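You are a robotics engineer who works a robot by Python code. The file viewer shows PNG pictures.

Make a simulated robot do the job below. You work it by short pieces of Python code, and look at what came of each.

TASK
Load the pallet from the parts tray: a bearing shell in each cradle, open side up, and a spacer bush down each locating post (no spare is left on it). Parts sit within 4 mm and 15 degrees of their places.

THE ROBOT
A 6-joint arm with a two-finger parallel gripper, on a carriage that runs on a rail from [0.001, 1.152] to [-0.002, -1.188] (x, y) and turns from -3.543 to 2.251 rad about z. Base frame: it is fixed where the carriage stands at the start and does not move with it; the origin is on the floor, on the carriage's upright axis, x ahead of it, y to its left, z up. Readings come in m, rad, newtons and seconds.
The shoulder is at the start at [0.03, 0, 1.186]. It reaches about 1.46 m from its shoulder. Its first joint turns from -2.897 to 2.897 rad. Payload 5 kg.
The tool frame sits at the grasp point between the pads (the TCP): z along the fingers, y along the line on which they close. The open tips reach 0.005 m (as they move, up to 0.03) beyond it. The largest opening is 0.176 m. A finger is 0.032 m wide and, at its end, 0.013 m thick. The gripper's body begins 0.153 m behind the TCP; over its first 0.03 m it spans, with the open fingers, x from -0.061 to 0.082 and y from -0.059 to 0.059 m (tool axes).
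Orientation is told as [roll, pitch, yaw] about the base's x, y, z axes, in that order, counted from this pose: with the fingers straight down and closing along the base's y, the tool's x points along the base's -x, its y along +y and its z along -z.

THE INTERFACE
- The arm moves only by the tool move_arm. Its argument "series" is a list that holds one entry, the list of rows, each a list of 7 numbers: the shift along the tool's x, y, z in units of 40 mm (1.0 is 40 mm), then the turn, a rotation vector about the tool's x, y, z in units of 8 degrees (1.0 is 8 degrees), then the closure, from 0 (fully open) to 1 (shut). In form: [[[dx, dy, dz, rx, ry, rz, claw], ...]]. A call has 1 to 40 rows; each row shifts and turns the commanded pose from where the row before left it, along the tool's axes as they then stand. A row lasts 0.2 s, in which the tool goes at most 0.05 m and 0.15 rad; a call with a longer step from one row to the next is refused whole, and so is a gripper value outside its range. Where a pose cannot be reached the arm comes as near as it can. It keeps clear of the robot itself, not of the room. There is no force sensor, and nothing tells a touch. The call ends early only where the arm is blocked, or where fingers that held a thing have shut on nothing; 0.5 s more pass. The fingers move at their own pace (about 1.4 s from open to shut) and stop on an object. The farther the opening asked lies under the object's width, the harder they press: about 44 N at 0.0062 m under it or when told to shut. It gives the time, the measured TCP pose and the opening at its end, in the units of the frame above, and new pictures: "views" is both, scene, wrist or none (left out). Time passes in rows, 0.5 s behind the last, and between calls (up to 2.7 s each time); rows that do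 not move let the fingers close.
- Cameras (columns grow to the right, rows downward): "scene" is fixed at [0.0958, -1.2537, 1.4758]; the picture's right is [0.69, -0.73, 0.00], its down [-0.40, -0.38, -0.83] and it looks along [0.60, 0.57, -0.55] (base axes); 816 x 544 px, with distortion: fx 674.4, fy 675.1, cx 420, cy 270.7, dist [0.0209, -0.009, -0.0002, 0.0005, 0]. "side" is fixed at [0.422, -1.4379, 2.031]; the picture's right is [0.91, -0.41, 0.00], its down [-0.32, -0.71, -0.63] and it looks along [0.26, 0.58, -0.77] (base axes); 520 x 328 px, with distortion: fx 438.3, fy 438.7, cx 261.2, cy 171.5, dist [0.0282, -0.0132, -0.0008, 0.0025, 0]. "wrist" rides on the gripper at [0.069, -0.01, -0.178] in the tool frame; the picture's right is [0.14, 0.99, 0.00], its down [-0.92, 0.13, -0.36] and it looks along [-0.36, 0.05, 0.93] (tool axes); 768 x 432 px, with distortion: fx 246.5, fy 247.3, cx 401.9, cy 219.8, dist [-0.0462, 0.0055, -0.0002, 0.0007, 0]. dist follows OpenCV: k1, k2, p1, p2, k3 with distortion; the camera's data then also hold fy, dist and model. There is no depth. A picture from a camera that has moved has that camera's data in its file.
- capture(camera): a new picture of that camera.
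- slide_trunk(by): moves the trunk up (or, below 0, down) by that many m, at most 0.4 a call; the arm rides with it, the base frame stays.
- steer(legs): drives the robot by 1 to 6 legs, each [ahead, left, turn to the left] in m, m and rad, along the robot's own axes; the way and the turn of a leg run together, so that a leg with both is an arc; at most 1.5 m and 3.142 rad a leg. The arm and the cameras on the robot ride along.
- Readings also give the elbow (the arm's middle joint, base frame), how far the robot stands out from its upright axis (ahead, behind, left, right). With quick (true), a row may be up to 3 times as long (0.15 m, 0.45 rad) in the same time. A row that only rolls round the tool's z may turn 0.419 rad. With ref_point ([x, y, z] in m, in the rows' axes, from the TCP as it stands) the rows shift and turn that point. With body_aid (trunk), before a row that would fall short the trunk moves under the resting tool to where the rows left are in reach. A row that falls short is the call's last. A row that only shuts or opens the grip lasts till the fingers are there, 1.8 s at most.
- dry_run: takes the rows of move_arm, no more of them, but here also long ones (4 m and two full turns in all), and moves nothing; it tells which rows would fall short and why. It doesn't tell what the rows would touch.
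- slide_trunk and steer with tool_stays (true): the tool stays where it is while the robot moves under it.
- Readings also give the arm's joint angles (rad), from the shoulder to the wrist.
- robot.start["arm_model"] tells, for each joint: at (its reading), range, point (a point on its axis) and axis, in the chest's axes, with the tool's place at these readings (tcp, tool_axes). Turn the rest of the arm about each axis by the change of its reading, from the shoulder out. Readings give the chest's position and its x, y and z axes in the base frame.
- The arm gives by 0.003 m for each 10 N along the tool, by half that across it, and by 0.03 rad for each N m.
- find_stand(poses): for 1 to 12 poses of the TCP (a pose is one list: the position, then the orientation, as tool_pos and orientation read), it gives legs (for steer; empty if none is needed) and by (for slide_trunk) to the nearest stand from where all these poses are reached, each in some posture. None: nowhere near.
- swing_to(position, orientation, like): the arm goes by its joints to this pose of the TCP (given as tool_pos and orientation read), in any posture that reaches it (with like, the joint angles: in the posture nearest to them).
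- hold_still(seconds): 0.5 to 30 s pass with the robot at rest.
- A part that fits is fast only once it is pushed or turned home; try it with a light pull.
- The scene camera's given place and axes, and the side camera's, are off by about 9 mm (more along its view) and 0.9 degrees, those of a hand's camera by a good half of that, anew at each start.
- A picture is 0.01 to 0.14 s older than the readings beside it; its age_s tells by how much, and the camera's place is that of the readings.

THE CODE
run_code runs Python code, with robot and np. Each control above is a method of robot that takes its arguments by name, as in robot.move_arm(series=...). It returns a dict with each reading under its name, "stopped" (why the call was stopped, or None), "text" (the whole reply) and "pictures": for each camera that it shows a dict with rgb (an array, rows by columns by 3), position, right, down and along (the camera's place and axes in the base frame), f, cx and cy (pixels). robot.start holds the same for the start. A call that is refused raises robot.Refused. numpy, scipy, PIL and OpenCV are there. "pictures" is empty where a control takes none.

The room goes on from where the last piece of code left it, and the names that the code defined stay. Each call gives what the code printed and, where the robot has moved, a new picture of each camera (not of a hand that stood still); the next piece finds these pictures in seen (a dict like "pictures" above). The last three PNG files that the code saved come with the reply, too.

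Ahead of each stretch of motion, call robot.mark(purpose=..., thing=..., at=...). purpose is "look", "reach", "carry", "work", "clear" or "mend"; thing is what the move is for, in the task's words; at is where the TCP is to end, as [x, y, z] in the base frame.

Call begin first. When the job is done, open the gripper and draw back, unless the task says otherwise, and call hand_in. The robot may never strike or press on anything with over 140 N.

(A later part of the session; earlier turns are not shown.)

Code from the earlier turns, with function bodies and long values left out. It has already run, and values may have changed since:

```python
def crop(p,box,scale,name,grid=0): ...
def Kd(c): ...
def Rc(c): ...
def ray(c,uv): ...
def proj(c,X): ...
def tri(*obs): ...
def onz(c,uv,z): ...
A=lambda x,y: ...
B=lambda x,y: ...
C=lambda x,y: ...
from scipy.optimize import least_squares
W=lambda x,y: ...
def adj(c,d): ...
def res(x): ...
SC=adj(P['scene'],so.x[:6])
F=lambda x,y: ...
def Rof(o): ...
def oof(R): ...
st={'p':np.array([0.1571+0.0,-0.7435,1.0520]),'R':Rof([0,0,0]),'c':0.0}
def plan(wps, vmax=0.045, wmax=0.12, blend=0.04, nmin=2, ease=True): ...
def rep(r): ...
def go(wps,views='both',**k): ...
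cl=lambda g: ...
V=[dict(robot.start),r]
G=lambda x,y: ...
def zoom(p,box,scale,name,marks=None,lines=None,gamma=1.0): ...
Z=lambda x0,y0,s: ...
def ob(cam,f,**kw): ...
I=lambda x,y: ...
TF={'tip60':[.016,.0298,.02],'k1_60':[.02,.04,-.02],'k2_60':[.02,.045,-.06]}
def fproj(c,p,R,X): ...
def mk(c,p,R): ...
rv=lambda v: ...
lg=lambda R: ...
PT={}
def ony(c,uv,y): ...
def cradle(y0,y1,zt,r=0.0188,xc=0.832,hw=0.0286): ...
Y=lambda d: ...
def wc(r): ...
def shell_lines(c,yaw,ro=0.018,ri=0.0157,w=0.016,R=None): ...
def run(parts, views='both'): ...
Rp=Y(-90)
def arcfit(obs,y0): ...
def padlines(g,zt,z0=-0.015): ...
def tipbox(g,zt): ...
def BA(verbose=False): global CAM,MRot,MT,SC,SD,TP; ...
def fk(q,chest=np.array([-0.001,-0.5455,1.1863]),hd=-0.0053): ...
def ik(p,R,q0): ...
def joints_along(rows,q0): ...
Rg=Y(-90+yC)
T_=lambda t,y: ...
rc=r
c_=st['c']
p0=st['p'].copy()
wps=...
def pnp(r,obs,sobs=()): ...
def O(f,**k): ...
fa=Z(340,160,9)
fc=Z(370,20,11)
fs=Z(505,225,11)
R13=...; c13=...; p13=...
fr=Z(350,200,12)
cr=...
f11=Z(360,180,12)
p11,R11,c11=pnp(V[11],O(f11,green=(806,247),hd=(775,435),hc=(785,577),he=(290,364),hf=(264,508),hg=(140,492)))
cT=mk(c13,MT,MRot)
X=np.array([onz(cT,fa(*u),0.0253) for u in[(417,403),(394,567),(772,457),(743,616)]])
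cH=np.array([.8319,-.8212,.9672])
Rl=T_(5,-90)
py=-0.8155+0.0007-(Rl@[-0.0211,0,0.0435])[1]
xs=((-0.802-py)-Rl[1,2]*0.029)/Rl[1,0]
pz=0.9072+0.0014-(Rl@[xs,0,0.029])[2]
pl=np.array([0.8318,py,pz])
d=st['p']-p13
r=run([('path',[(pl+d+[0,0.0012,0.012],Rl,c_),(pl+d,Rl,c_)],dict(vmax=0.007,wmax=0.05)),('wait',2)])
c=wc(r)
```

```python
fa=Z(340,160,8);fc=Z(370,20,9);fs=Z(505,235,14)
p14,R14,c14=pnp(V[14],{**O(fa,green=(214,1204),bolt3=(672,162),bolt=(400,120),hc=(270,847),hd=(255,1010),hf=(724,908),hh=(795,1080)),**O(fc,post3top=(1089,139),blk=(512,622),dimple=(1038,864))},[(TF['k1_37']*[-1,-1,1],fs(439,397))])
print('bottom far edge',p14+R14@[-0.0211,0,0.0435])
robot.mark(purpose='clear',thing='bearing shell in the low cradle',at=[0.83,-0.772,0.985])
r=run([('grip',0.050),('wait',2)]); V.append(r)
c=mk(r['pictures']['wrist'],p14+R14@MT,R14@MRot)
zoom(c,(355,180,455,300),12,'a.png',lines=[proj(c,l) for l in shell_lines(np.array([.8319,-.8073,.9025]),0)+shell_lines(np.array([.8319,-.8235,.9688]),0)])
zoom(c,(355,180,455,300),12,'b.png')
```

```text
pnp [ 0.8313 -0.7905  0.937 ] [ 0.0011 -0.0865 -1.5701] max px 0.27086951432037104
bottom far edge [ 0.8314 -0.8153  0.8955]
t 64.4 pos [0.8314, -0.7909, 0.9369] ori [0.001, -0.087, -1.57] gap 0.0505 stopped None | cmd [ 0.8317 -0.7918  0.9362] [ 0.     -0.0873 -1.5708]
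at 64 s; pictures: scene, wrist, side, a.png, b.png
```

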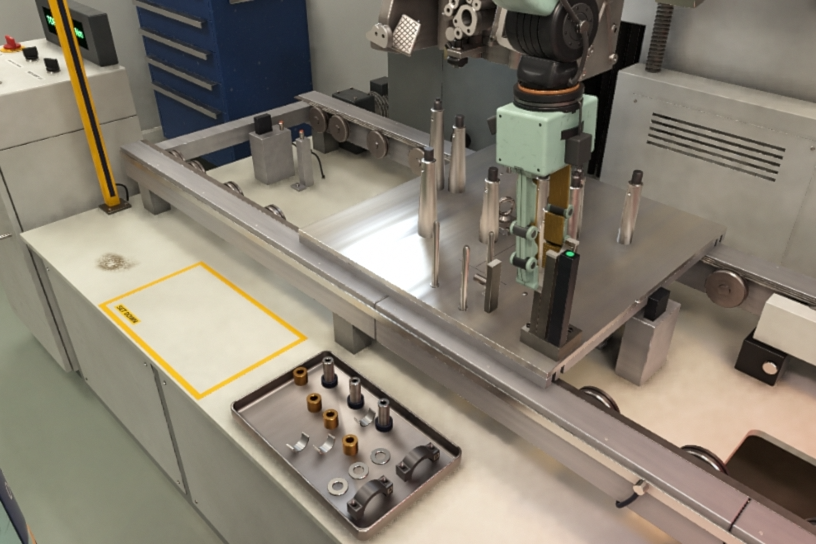

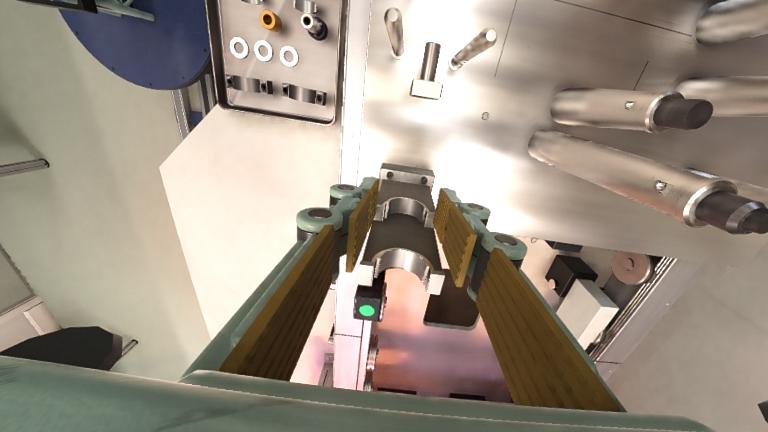

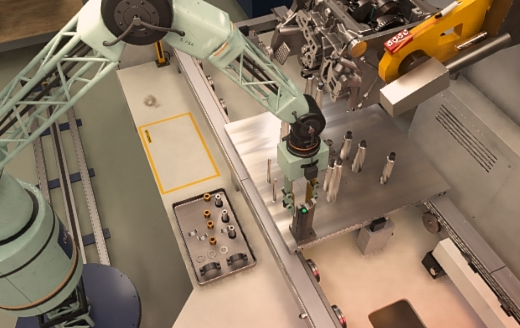

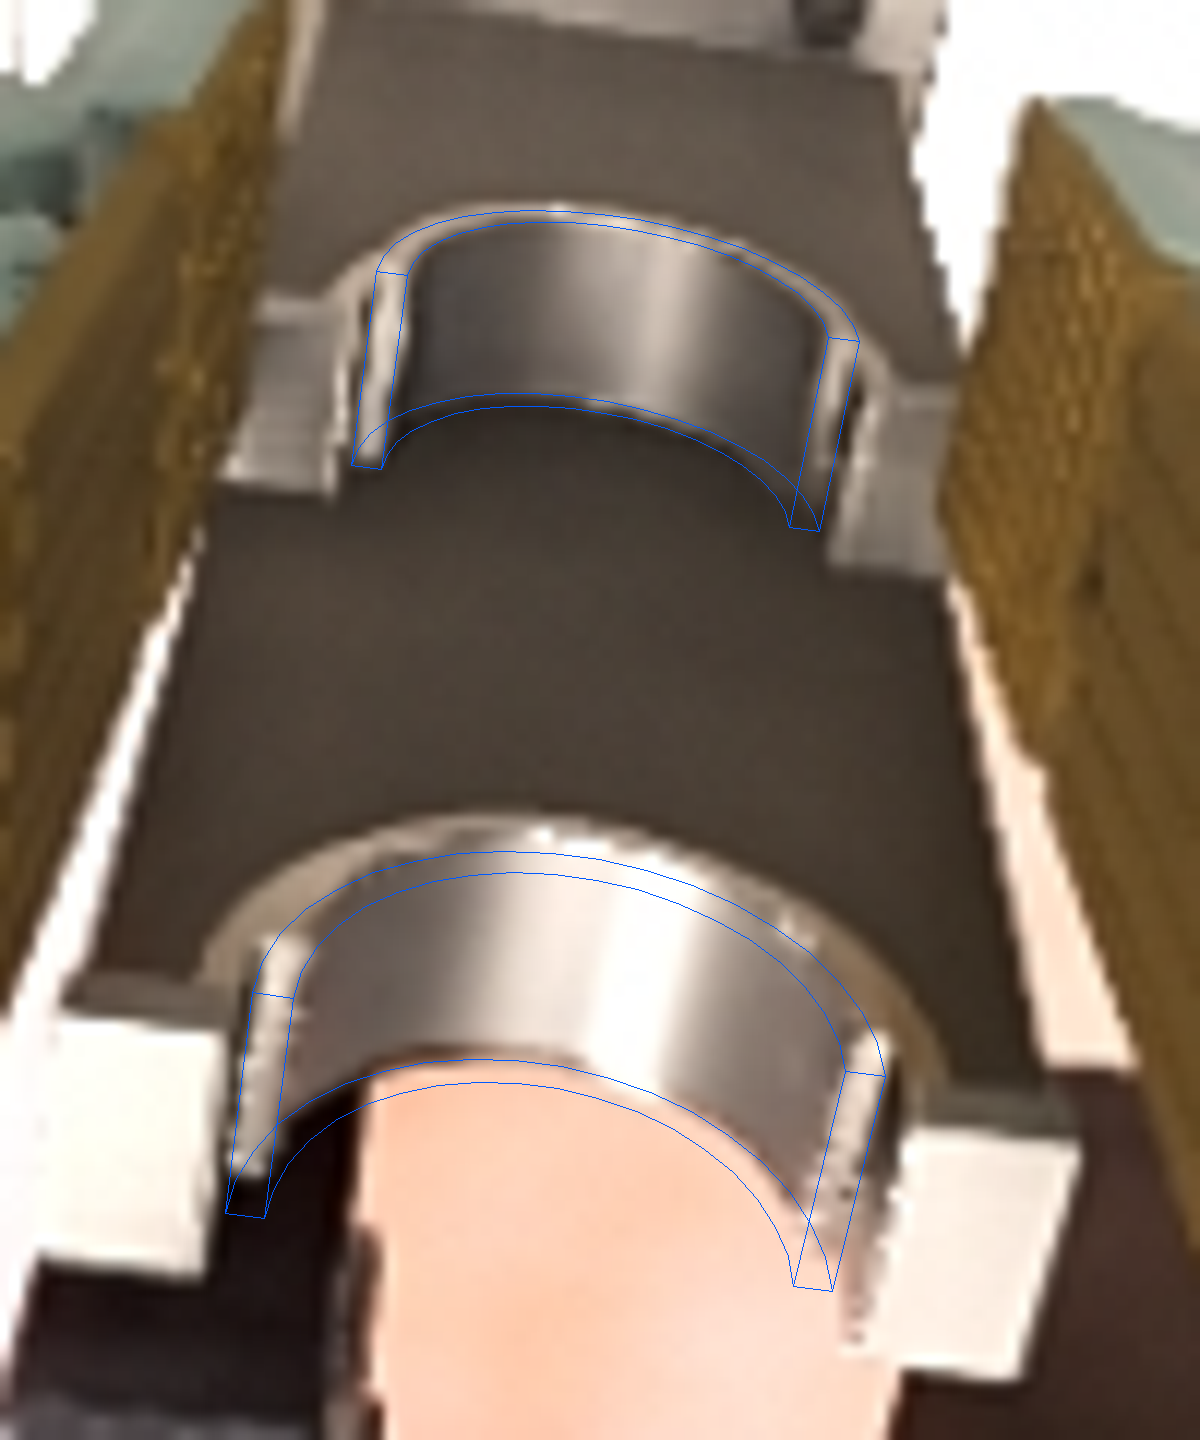

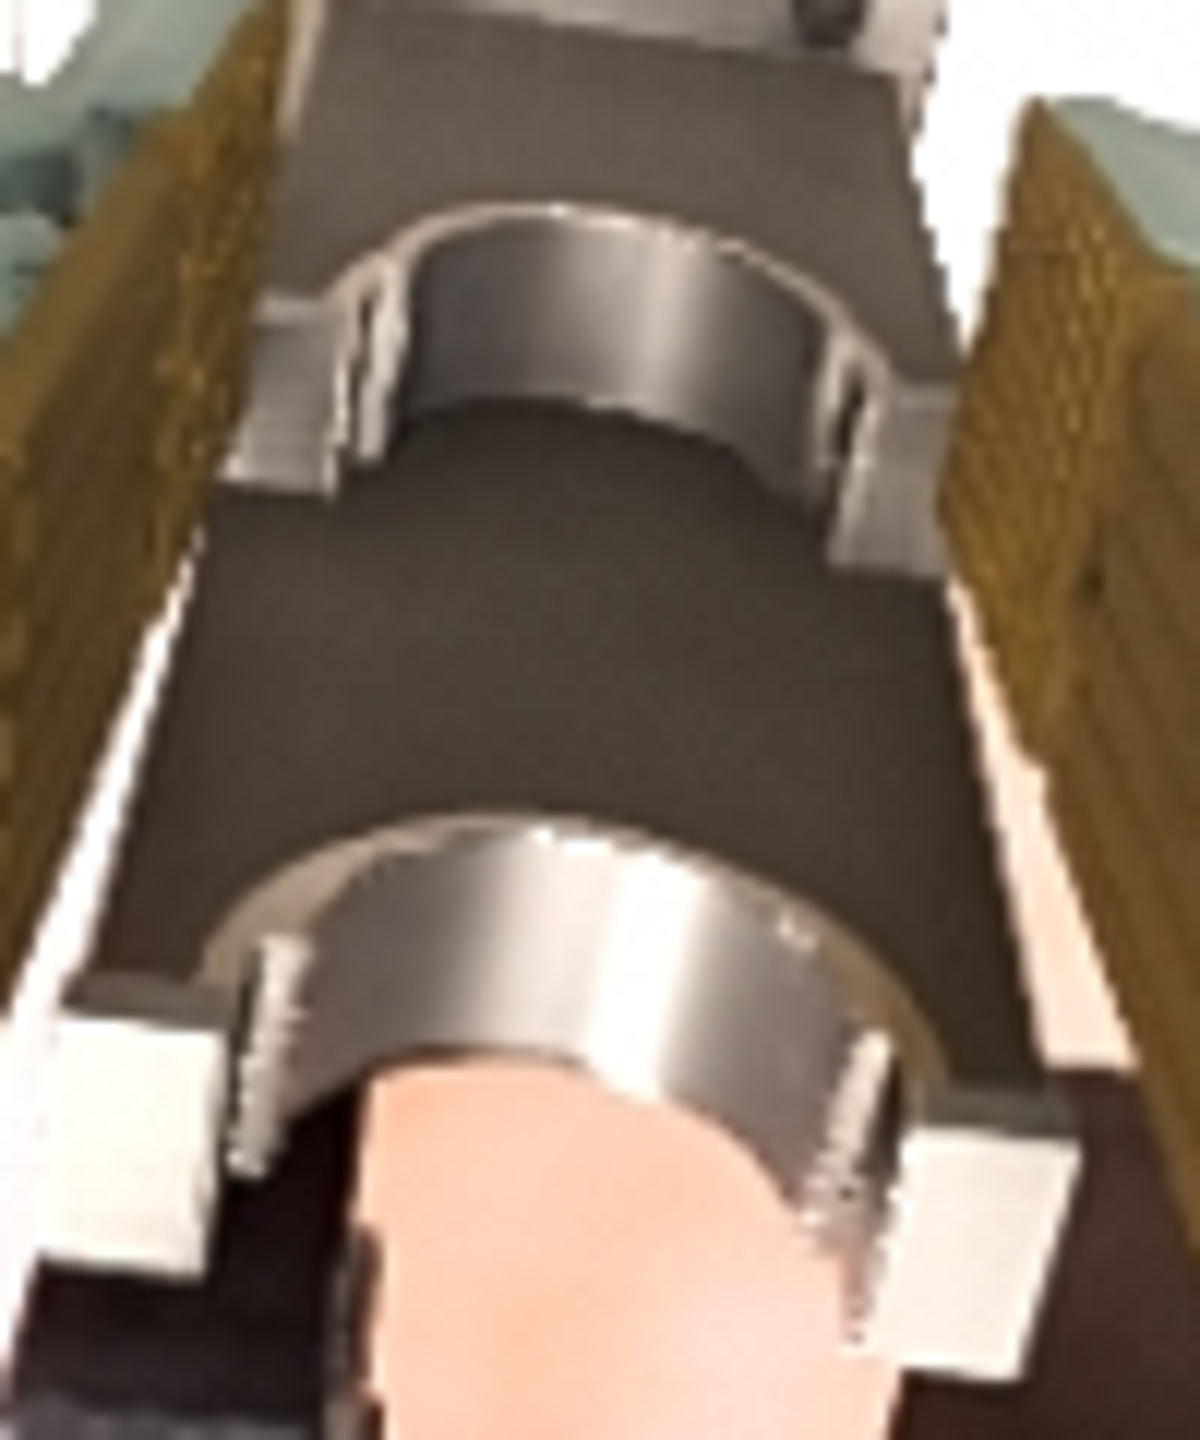

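```python
d=st['p']-p14
robot.mark(purpose='work',thing='push the bearing shell flush in the high cradle',at=[0.8318,-0.7987,0.975])
r=run([('path',[(np.array([0.8318,-0.789,0.975])+d,Rp,cl(0.02))],dict(vmax=0.015,wmax=.05)),('wait',1),('path',[(np.array([0.8318,-0.7987,0.975])+d,Rp,cl(0.02))],dict(vmax=0.003)),('wait',1)]); print(r['chest axes']); rpush=r
robot.mark(purpose='clear',thing='bearing shell in the high cradle',at=[0.828,-0.775,0.985])
r=run([('path',[(np.array([0.8318,-0.790,0.975])+d,Rp,cl(0.02)),([0.829,-0.775,0.985],Rp,cl(0.040))],dict(vmax=0.012)),('wait',1)]); V.append(r)
c=wc(r)
zoom(c,(355,180,455,300),12,'a.png',lines=[proj(c,l) for l in shell_lines(np.array([.8319,-.8073,.9025]),0)+shell_lines(np.array([.8319,-.8235,.9688]),0)],marks=[proj(c,PT[k]) for k in('green','bolt3','hc','hd','he','hf','hh')])
zoom(c,(355,180,455,300),12,'b.png')
```

```text
t 66.7 pos [0.8329, -0.7971, 0.9756] ori [0.005, -0.002, -1.571] gap 0.0197 stopped None | cmd [ 0.8322 -0.8     0.9742] [ 0.      0.     -1.5708]
[[1.0, -0.0053, 0.0], [0.0053, 1.0, 0.0], [0.0, 0.0, 1.0]]
t 68.0 pos [0.8288, -0.7741, 0.9858] ori [0.007, -0.003, -1.571] gap 0.0395 stopped None | cmd [ 0.829 -0.775  0.985] [ 0.      0.     -1.5708]
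at 68 s; pictures: scene, wrist, side, a.png, b.png
```

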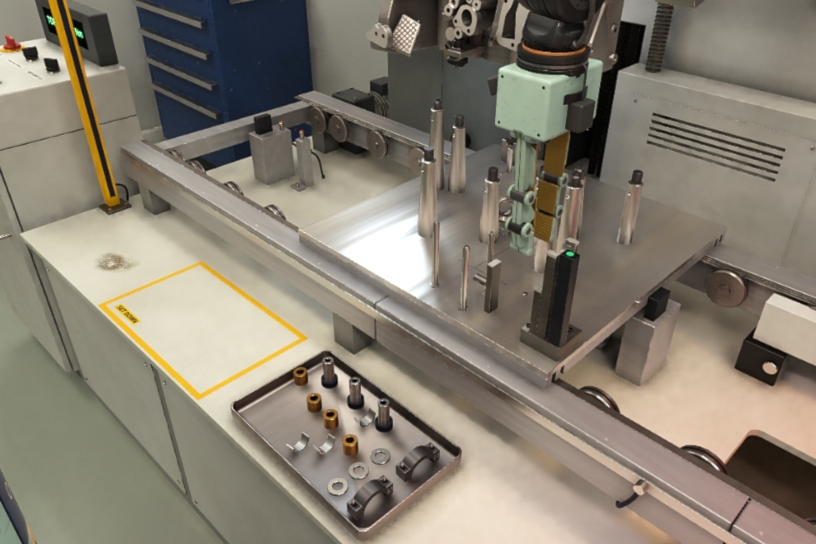

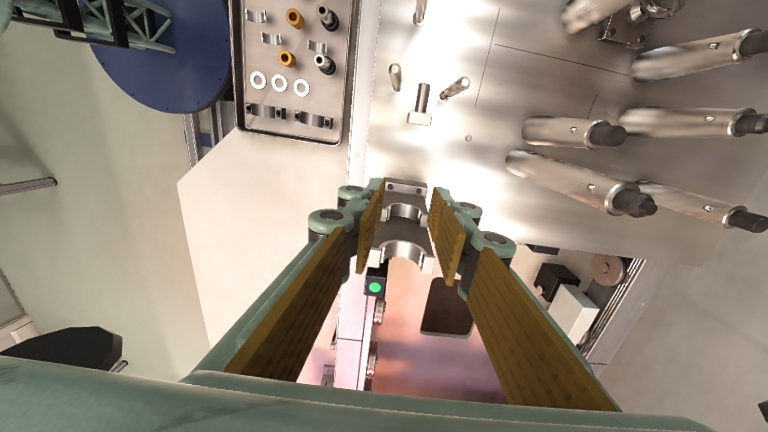

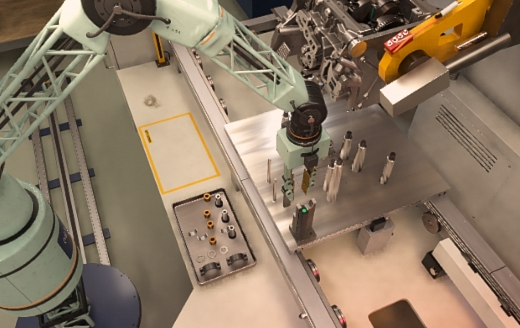

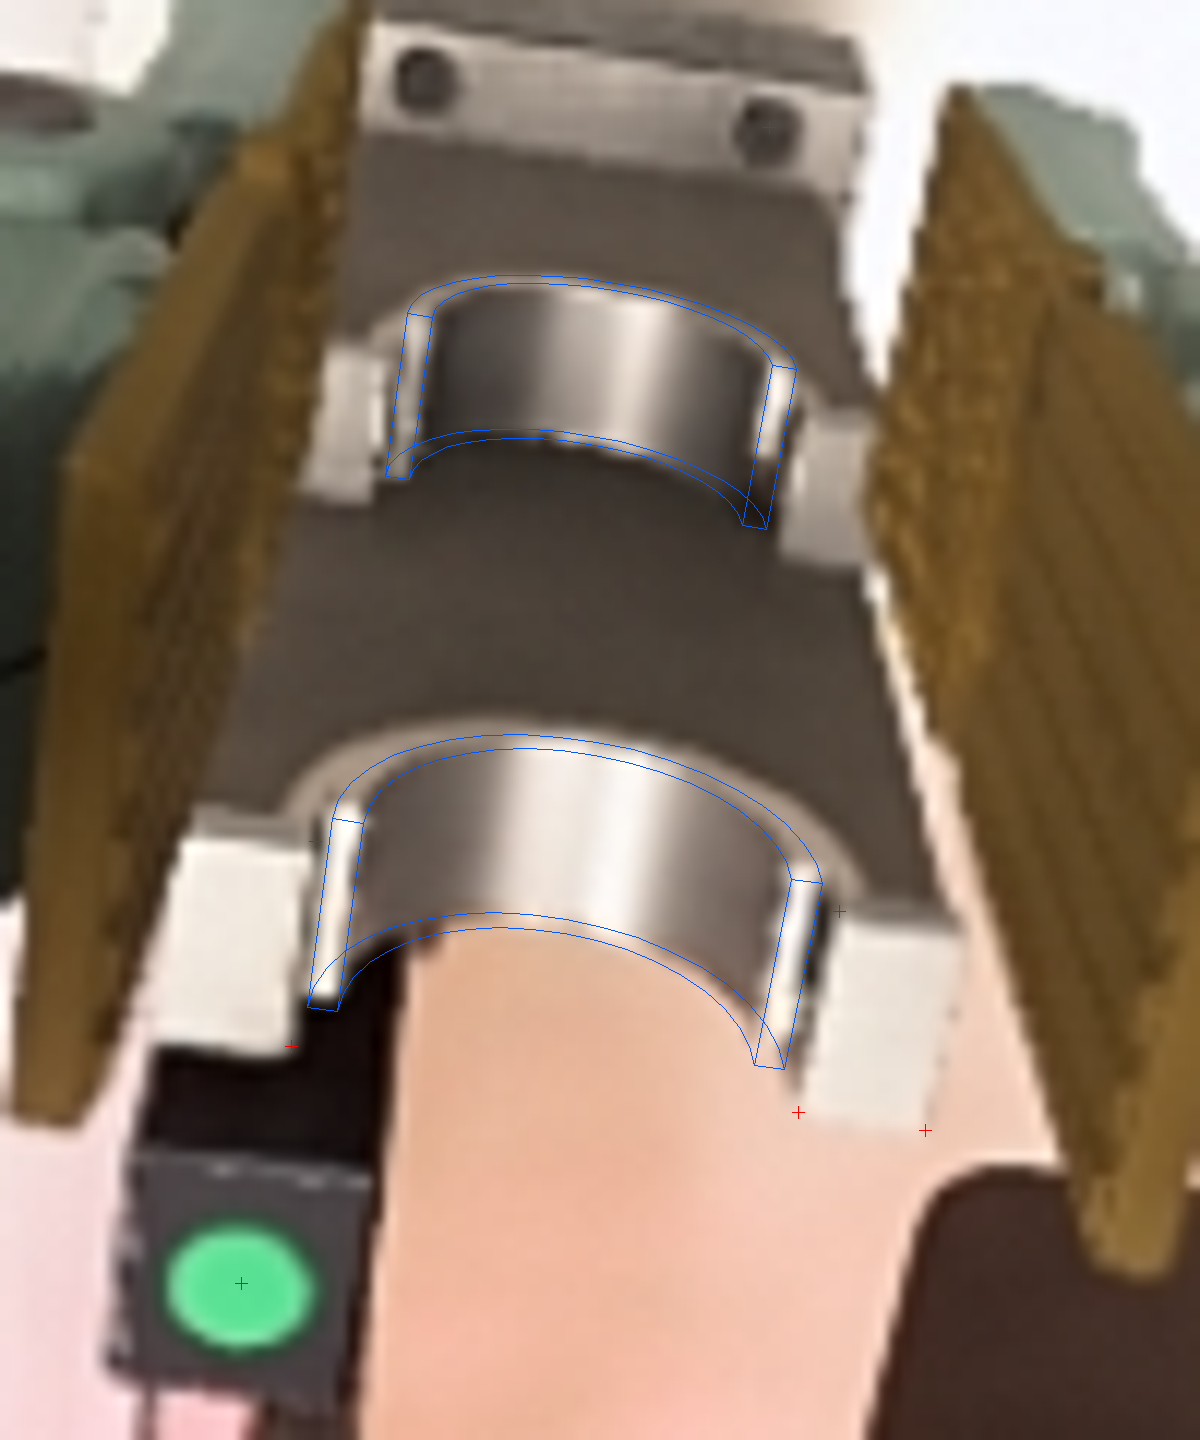

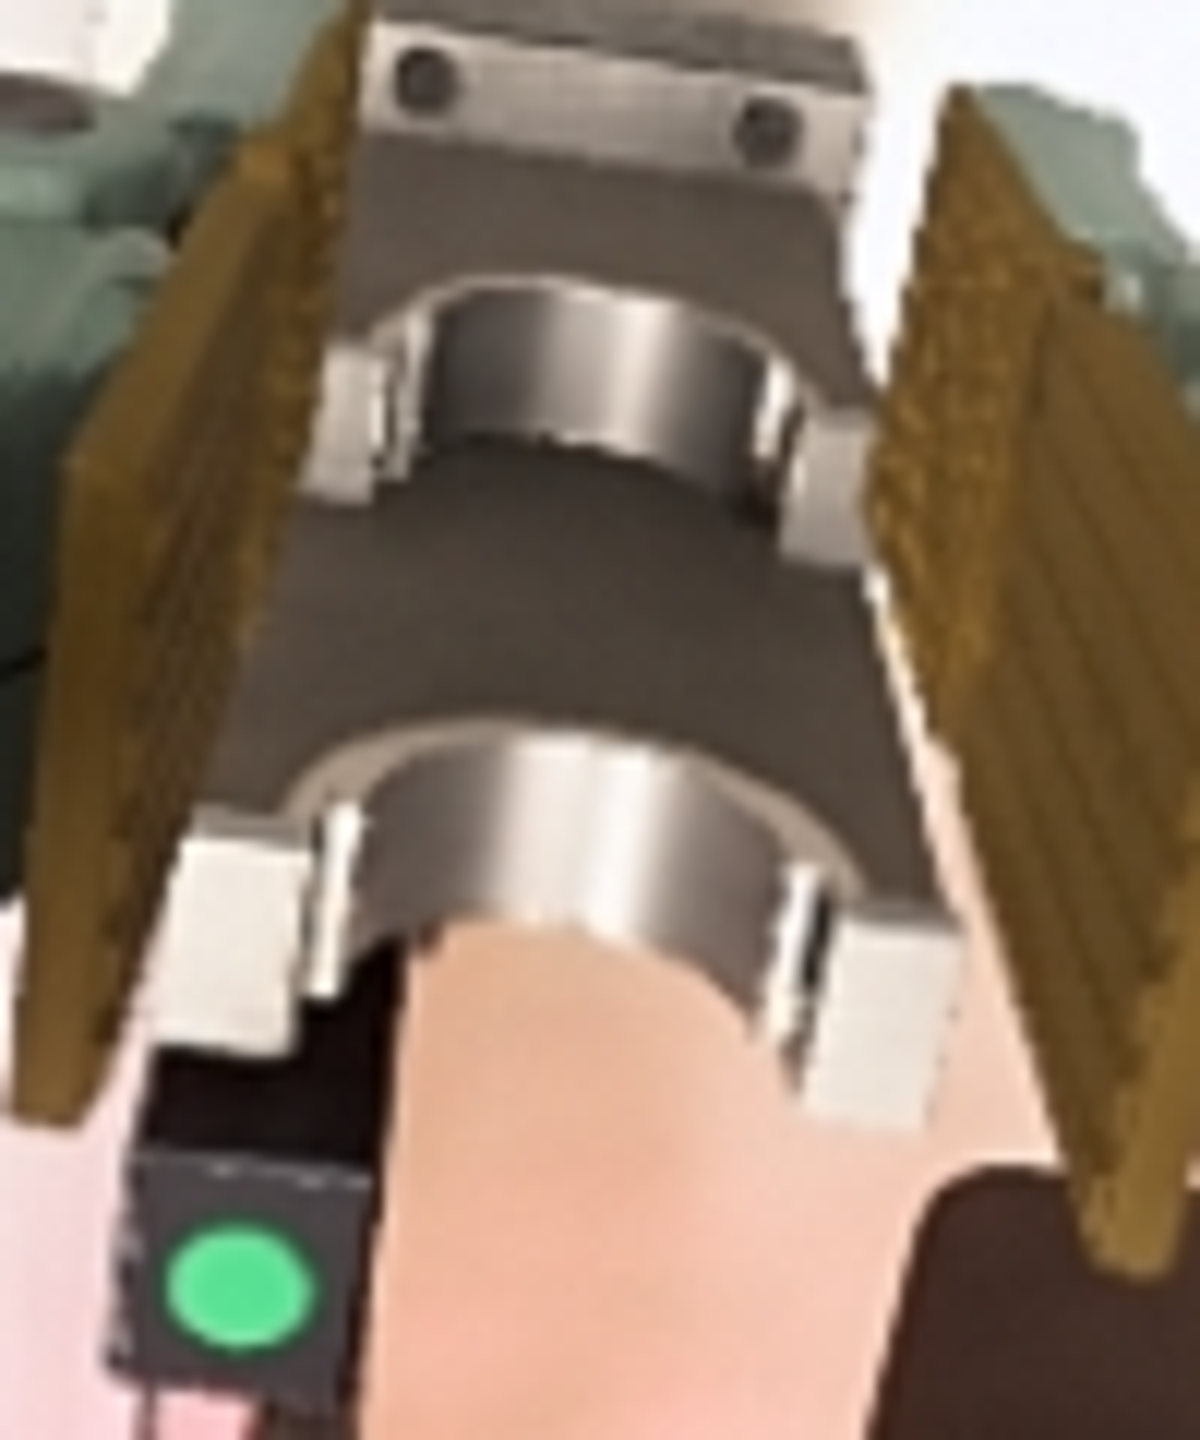

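```python
fd=Z(250,90,4.4)
E0=onz(CAM[4],fd(1092,463),0.621);E1=onz(CAM[4],fd(1232,482),0.621);print(E0,E1)
fb=Z(360,130,9)
print('od',np.linalg.norm(onz(CAM[4],fb(979,235),.628)-onz(CAM[4],fb(1226,222),.628)),'id',np.linalg.norm(onz(CAM[4],fb(1034,234),.628)-onz(CAM[4],fb(1172,226),.628)))
for k in('bush1','bush2','bush3','bush4','post1top','post2top','post3top','post1bot','post2bot'): print(k,PT[k])
f=Z(395,45,7); print('peg',[onz(CAM[9],f(*u),0.846) for u in[(468,322),(603,378)]],'blk',[onz(CAM[9],f(*u),0.8915) for u in[(286,852),(552,937),(492,1060),(230,972)]], 'post d',np.linalg.norm(onz(CAM[9],f(96,462),.914)-onz(CAM[9],f(307,455),.914)))
a=np.linspace(0,2*np.pi,40)
circ=lambda c,r:np.c_[c[0]+r*np.cos(a),c[1]+r*np.sin(a)]
def rect(c,yaw,hx,hy):
    g=np.array([[x,y] for x in np.linspace(-hx,hx,15) for y in np.linspace(-hy,hy,15)]); return g@rv([0,0,np.radians(yaw)])[:2,:2].T+np.array(c[:2])
def clr(c,yaw,ox,gap,th,pts):
    R=Y(yaw); q=(pts-(np.array(c[:2])-R[:2,0]*ox))@R[:2,:2]
    dx=np.maximum(np.abs(q[:,0])-.017,0); ay=np.abs(q[:,1]); dy=np.maximum(np.maximum(.012-ay,ay-gap/2-th),0); return np.hypot(dx,dy).min()*1000
low=dict(A=rect((.5506,-.5994),4,.0185,.0085),B=rect((.5224,-.566),4,.0185,.0085),E=rect((E0+E1)/2,np.degrees(np.arctan2(*(E1-E0)[1::-1])),.0185,.0085),**{k:circ(PT[k],.0125) for k in('bush1','bush2','bush3','bush4')})
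tall=np.vstack([circ(PT[k],.011) for k in('pin1','pin2','pin3')])
ys=[-60,-45,-30,-15,0,15,30]
for b,gone,ox in(('bush4',[],.006),('bush3',['bush4'],-.006),('bush2',['bush4'],-.006),('bush2',['bush4','bush3'],0)):
    pts_=np.vstack([v for k,v in low.items() if k!=b and k not in gone])
    print(b,[(y,round(min(clr(PT[b],y,ox,.038,.018,pts_),clr(PT[b],y,ox,.038,.031,tall)),1)) for y in ys])
obsP=np.vstack([rect((.833,-.706),0,.011,.0055),rect((.8332,-.6845),0,.0065,.017)])
for k,ox in(('post3top',.006),('post2top',-.006),('post1top',0)):
    pts_=np.vstack([obsP]+[circ(PT[j],.006) for j in('post1top','post2top','post3top') if j!=k])
    print(k,[(y,round(clr(PT[k],y,ox,.04,.032,pts_),1)) for y in(-20,-15,-10,-5,0,5,10,15,20)])
```

```text
[ 0.6211 -0.601   0.621 ] [ 0.6556 -0.6021  0.621 ]
od 0.02602522556996165 id 0.014538838308426304
bush1 [ 0.624  -0.4401  0.6279]
bush2 [ 0.5992 -0.5121  0.6278]
bush3 [ 0.5944 -0.5629  0.6277]
bush4 [ 0.5799 -0.6306  0.6277]
post1top [ 0.8185 -0.5921  0.928 ]
post2top [ 0.8032 -0.6711  0.9216]
post3top [ 0.8641 -0.6719  0.9218]
post1bot [ 0.8171 -0.5935  0.8035]
post2bot [ 0.803  -0.671   0.8015]
peg [array([ 0.8286, -0.6685,  0.846 ]), array([ 0.8417, -0.6687,  0.846 ])] blk [array([ 0.8219, -0.7006,  0.8915]), array([ 0.8438, -0.7003,  0.8915]), array([ 0.8445, -0.7118,  0.8915]), array([ 0.8217, -0.7114,  0.8915])] post d 0.01115689099444135
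bush4 [(-60, np.float64(8.0)), (-45, np.float64(6.1)), (-30, np.float64(1.4)), (-15, np.float64(5.1)), (0, np.float64(0.0)), (15, np.float64(0.0)), (30, np.float64(0.0))]
bush3 [(-60, np.float64(0.0)), (-45, np.float64(0.0)), (-30, np.float64(0.0)), (-15, np.float64(0.0)), (0, np.float64(1.4)), (15, np.float64(0.8)), (30, np.float64(1.4))]
bush2 [(-60, np.float64(5.7)), (-45, np.float64(5.4)), (-30, np.float64(1.6)), (-15, np.float64(0.9)), (0, np.float64(1.4)), (15, np.float64(0.0)), (30, np.float64(0.0))]
bush2 [(-60, np.float64(5.7)), (-45, np.float64(3.0)), (-30, np.float64(8.9)), (-15, np.float64(21.2)), (0, np.float64(23.4)), (15, np.float64(17.5)), (30, np.float64(9.6))]
post3top [(-20, np.float64(0.0)), (-15, np.float64(0.0)), (-10, np.float64(1.9)), (-5, np.float64(5.6)), (0, np.float64(9.1)), (5, np.float64(11.5)), (10, np.float64(12.7)), (15, np.float64(11.5)), (20, np.float64(10.4))]
post2top [(-20, np.float64(9.8)), (-15, np.float64(11.0)), (-10, np.float64(12.3)), (-5, np.float64(10.3)), (0, np.float64(7.8)), (5, np.float64(4.2)), (10, np.float64(0.5)), (15, np.float64(0.0)), (20, np.float64(0.0))]
post1top [(-20, np.float64(21.5)), (-15, np.float64(21.5)), (-10, np.float64(21.3)), (-5, np.float64(22.0)), (0, np.float64(21.0)), (5, np.float64(19.9)), (10, np.float64(20.0)), (15, np.float64(21.3)), (20, np.float64(21.7))]
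at 68 s; pictures: none, as the robot has not moved
```

```python
def bush_lines(c,h=0.025):
    return [np.c_[circ(c,.013),a*0+c[2]],np.c_[circ(c,.00725),a*0+c[2]],np.c_[circ(c,.013),a*0+c[2]-h]]
dT=np.array([-0.0005,-0.001,0.0008])   # command minus true, at the tray
Rg=Y(-60); bc=PT['bush4'].copy(); ox=0.005
pg=bc-Rg[:,0]*ox+[0,0,0.029-0.015]
robot.mark(purpose='reach',thing='spacer bush',at=[float(v) for v in pg])
g=cl(0.040)
r=run([('path',[([0.70,-0.735,0.97],Y(-80),g),(pg+dT+[0.008,-0.006,0.12],Rg,g),(pg+dT+[0,0,0.026],Rg,g)],dict(blend=.08,vmax=.045)),('wait',2)]); V.append(r)
c=wc(r)
zoom(c,(340,140,480,270),9,'a.png',lines=[proj(c,l) for l in bush_lines(bc)])
zoom(r['pictures']['scene'],(300,390,400,490),11,'b.png',lines=[proj(SC,l) for l in bush_lines(bc)])
```

```text
t 71.1 pos [0.5817, -0.6351, 0.6681] ori [-0.001, -0.001, -1.047] gap 0.0395 stopped None | cmd [ 0.5819 -0.6359  0.6685] [ 0.      0.     -1.0472]
at 71 s; pictures: scene, wrist, side, a.png, b.png
```

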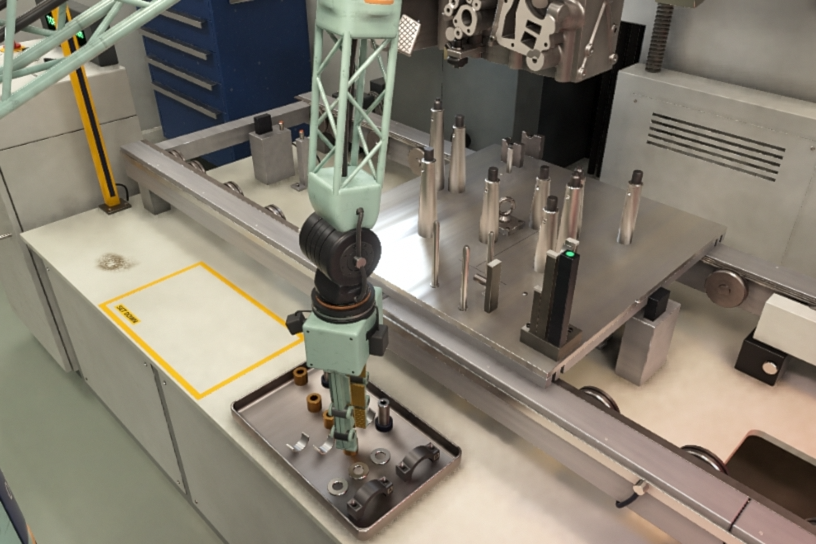

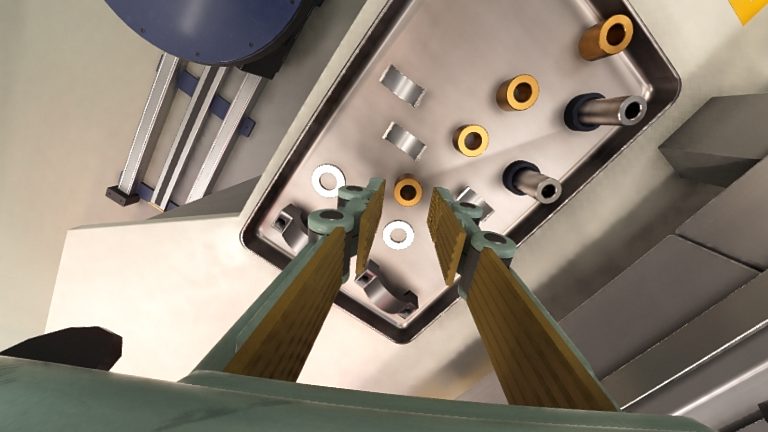

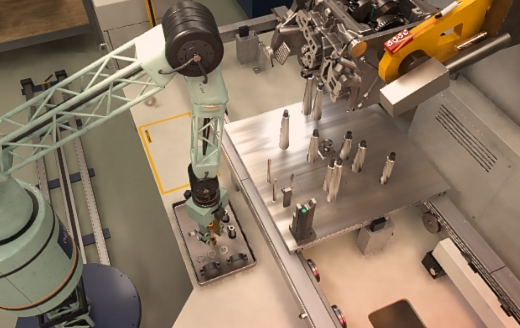

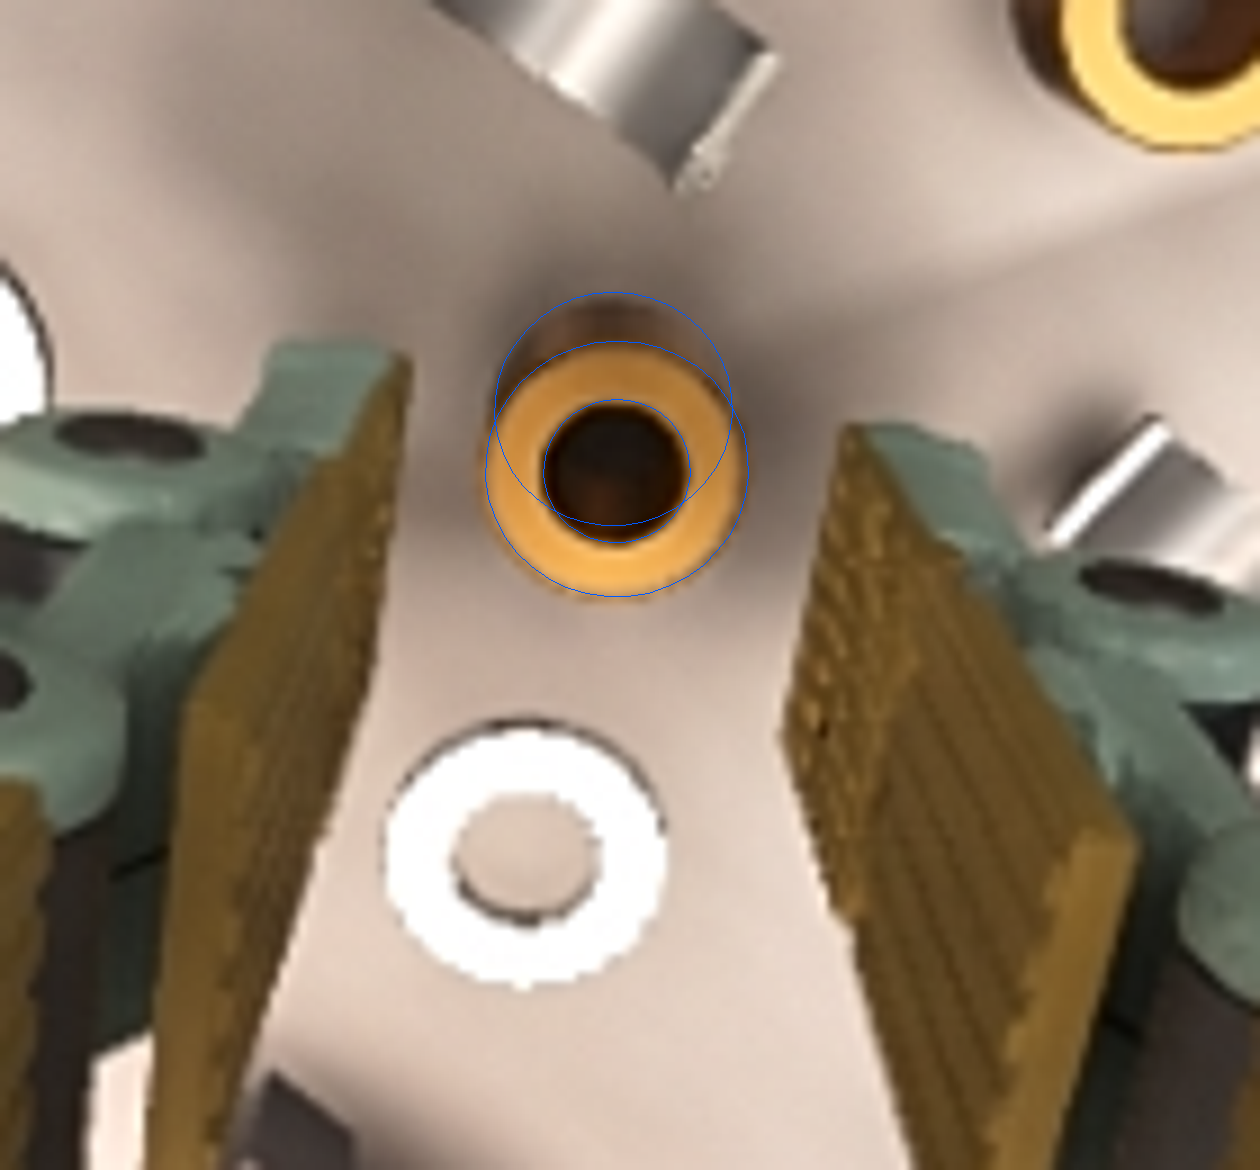

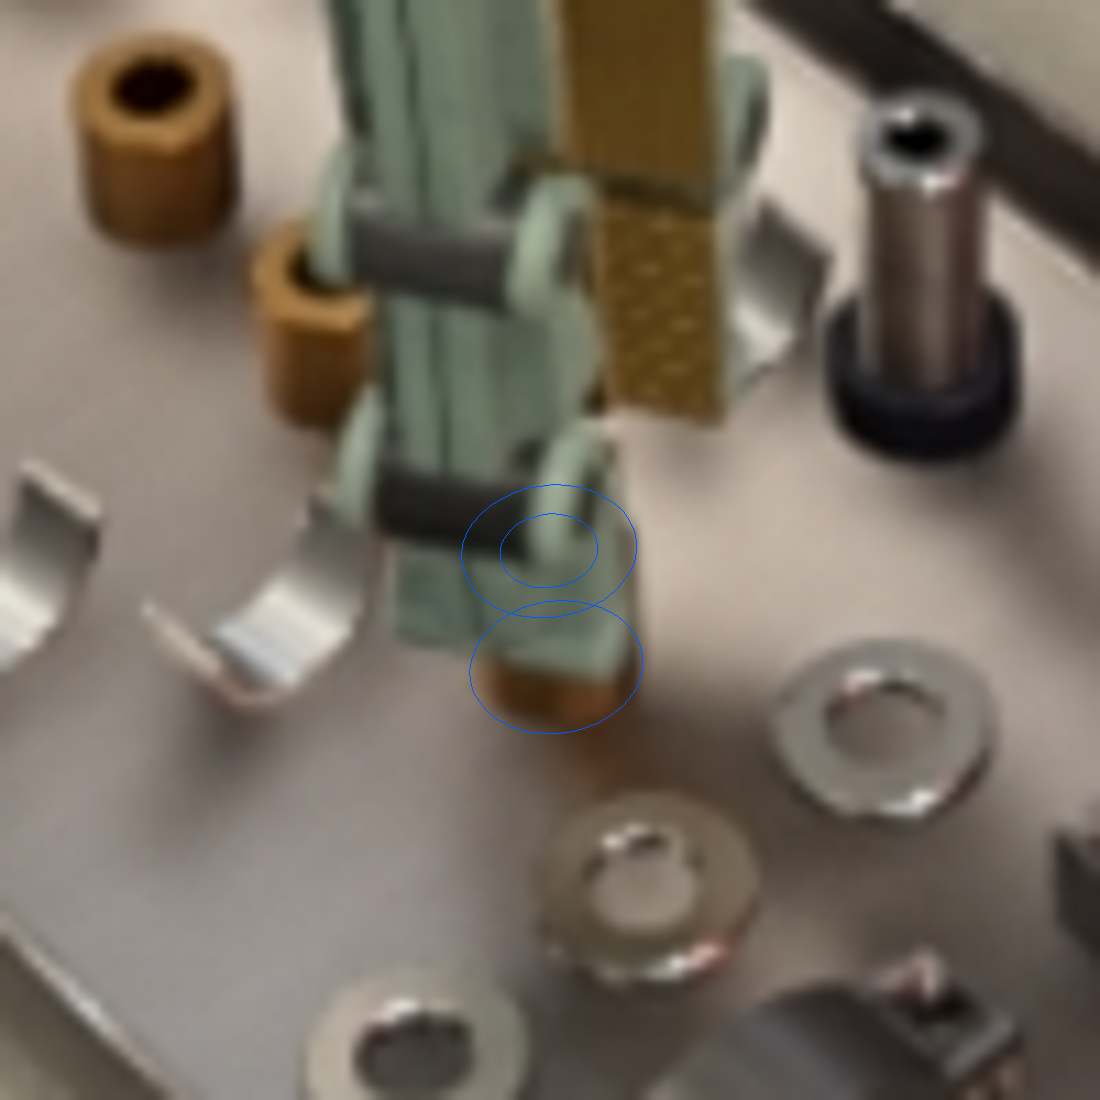

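```python
dP=np.array([0.0003,-0.0016,-0.0005])
def pick_and_carry(pg,Rg,post,yaw,ox):
    global r,Rq,pq
    r=run([('path',[(pg+dT,Rg,st['c'])],dict(vmax=0.016)),('wait',1),('grip',0.021),('wait',1)],views='wrist')
    assert 0.0235<r['finger_gap']<0.028
    Rq=Y(yaw); pq=PT[post]-Rq[:,0]*ox+[0,0,0.039+0.008]; c_=st['c']
    ym=np.degrees(oof(Rg)[2])*.35+yaw*.65
    wps=[(pg+[0,0,0.12],Rg,c_),([0.69,pg[1]*.5+pq[1]*.5,0.992],Y(ym),c_),(pq+dP+[0,0,0.028],Rq,c_),(pq+dP,Rq,c_)]
    robot.mark(purpose='carry',thing='spacer bush down the locating post',at=[float(pq[0]),float(pq[1]),0.841])
    r=run([('path',wps,dict(blend=.07,vmax=.042)),('wait',2)]); V.append(r); print(len(V)-1,r['chest axes'],fk(r['joint angles'])[0])
    c=wc(r); ks=[k for k in PT if k[0] not in'ABCDF' and not k.startswith('bush')]
    zoom(c,(250,70,560,290),4.8,'a.png',marks=[proj(c,PT[k]) for k in ks])
    u=proj(SC,PT[post]).astype(int); box=(u[0]-40,u[1]-75,u[0]+40,u[1]+25); print(box)
    zoom(r['pictures']['scene'],box,13,'b.png')
    zoom(c,(365,160,455,240),15,'c.png',marks=[proj(c,PT[post])])
pick_and_carry(pg,Rg,'post3top',10,ox)
```

```text
t 72.9 pos [0.5816, -0.635, 0.6429] ori [-0.003, 0.001, -1.047] gap 0.0254 stopped None | cmd [ 0.5819 -0.6359  0.6425] [ 0.      0.     -1.0472]
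t 76.9 pos [0.8688, -0.6709, 0.969] ori [-0.007, -0.006, 0.177] gap 0.0254 stopped None | cmd [ 0.8693 -0.6726  0.9683] [0.     0.     0.1745]
18 [[1.0, -0.0053, -0.0001], [0.0053, 1.0, 0.0], [0.0001, 0.0, 1.0]] [ 0.8694 -0.6706  0.9692]
(np.int64(451), np.int64(156), np.int64(531), np.int64(256))
at 77 s; pictures: scene, wrist, side, a.png, b.png, c.png
```

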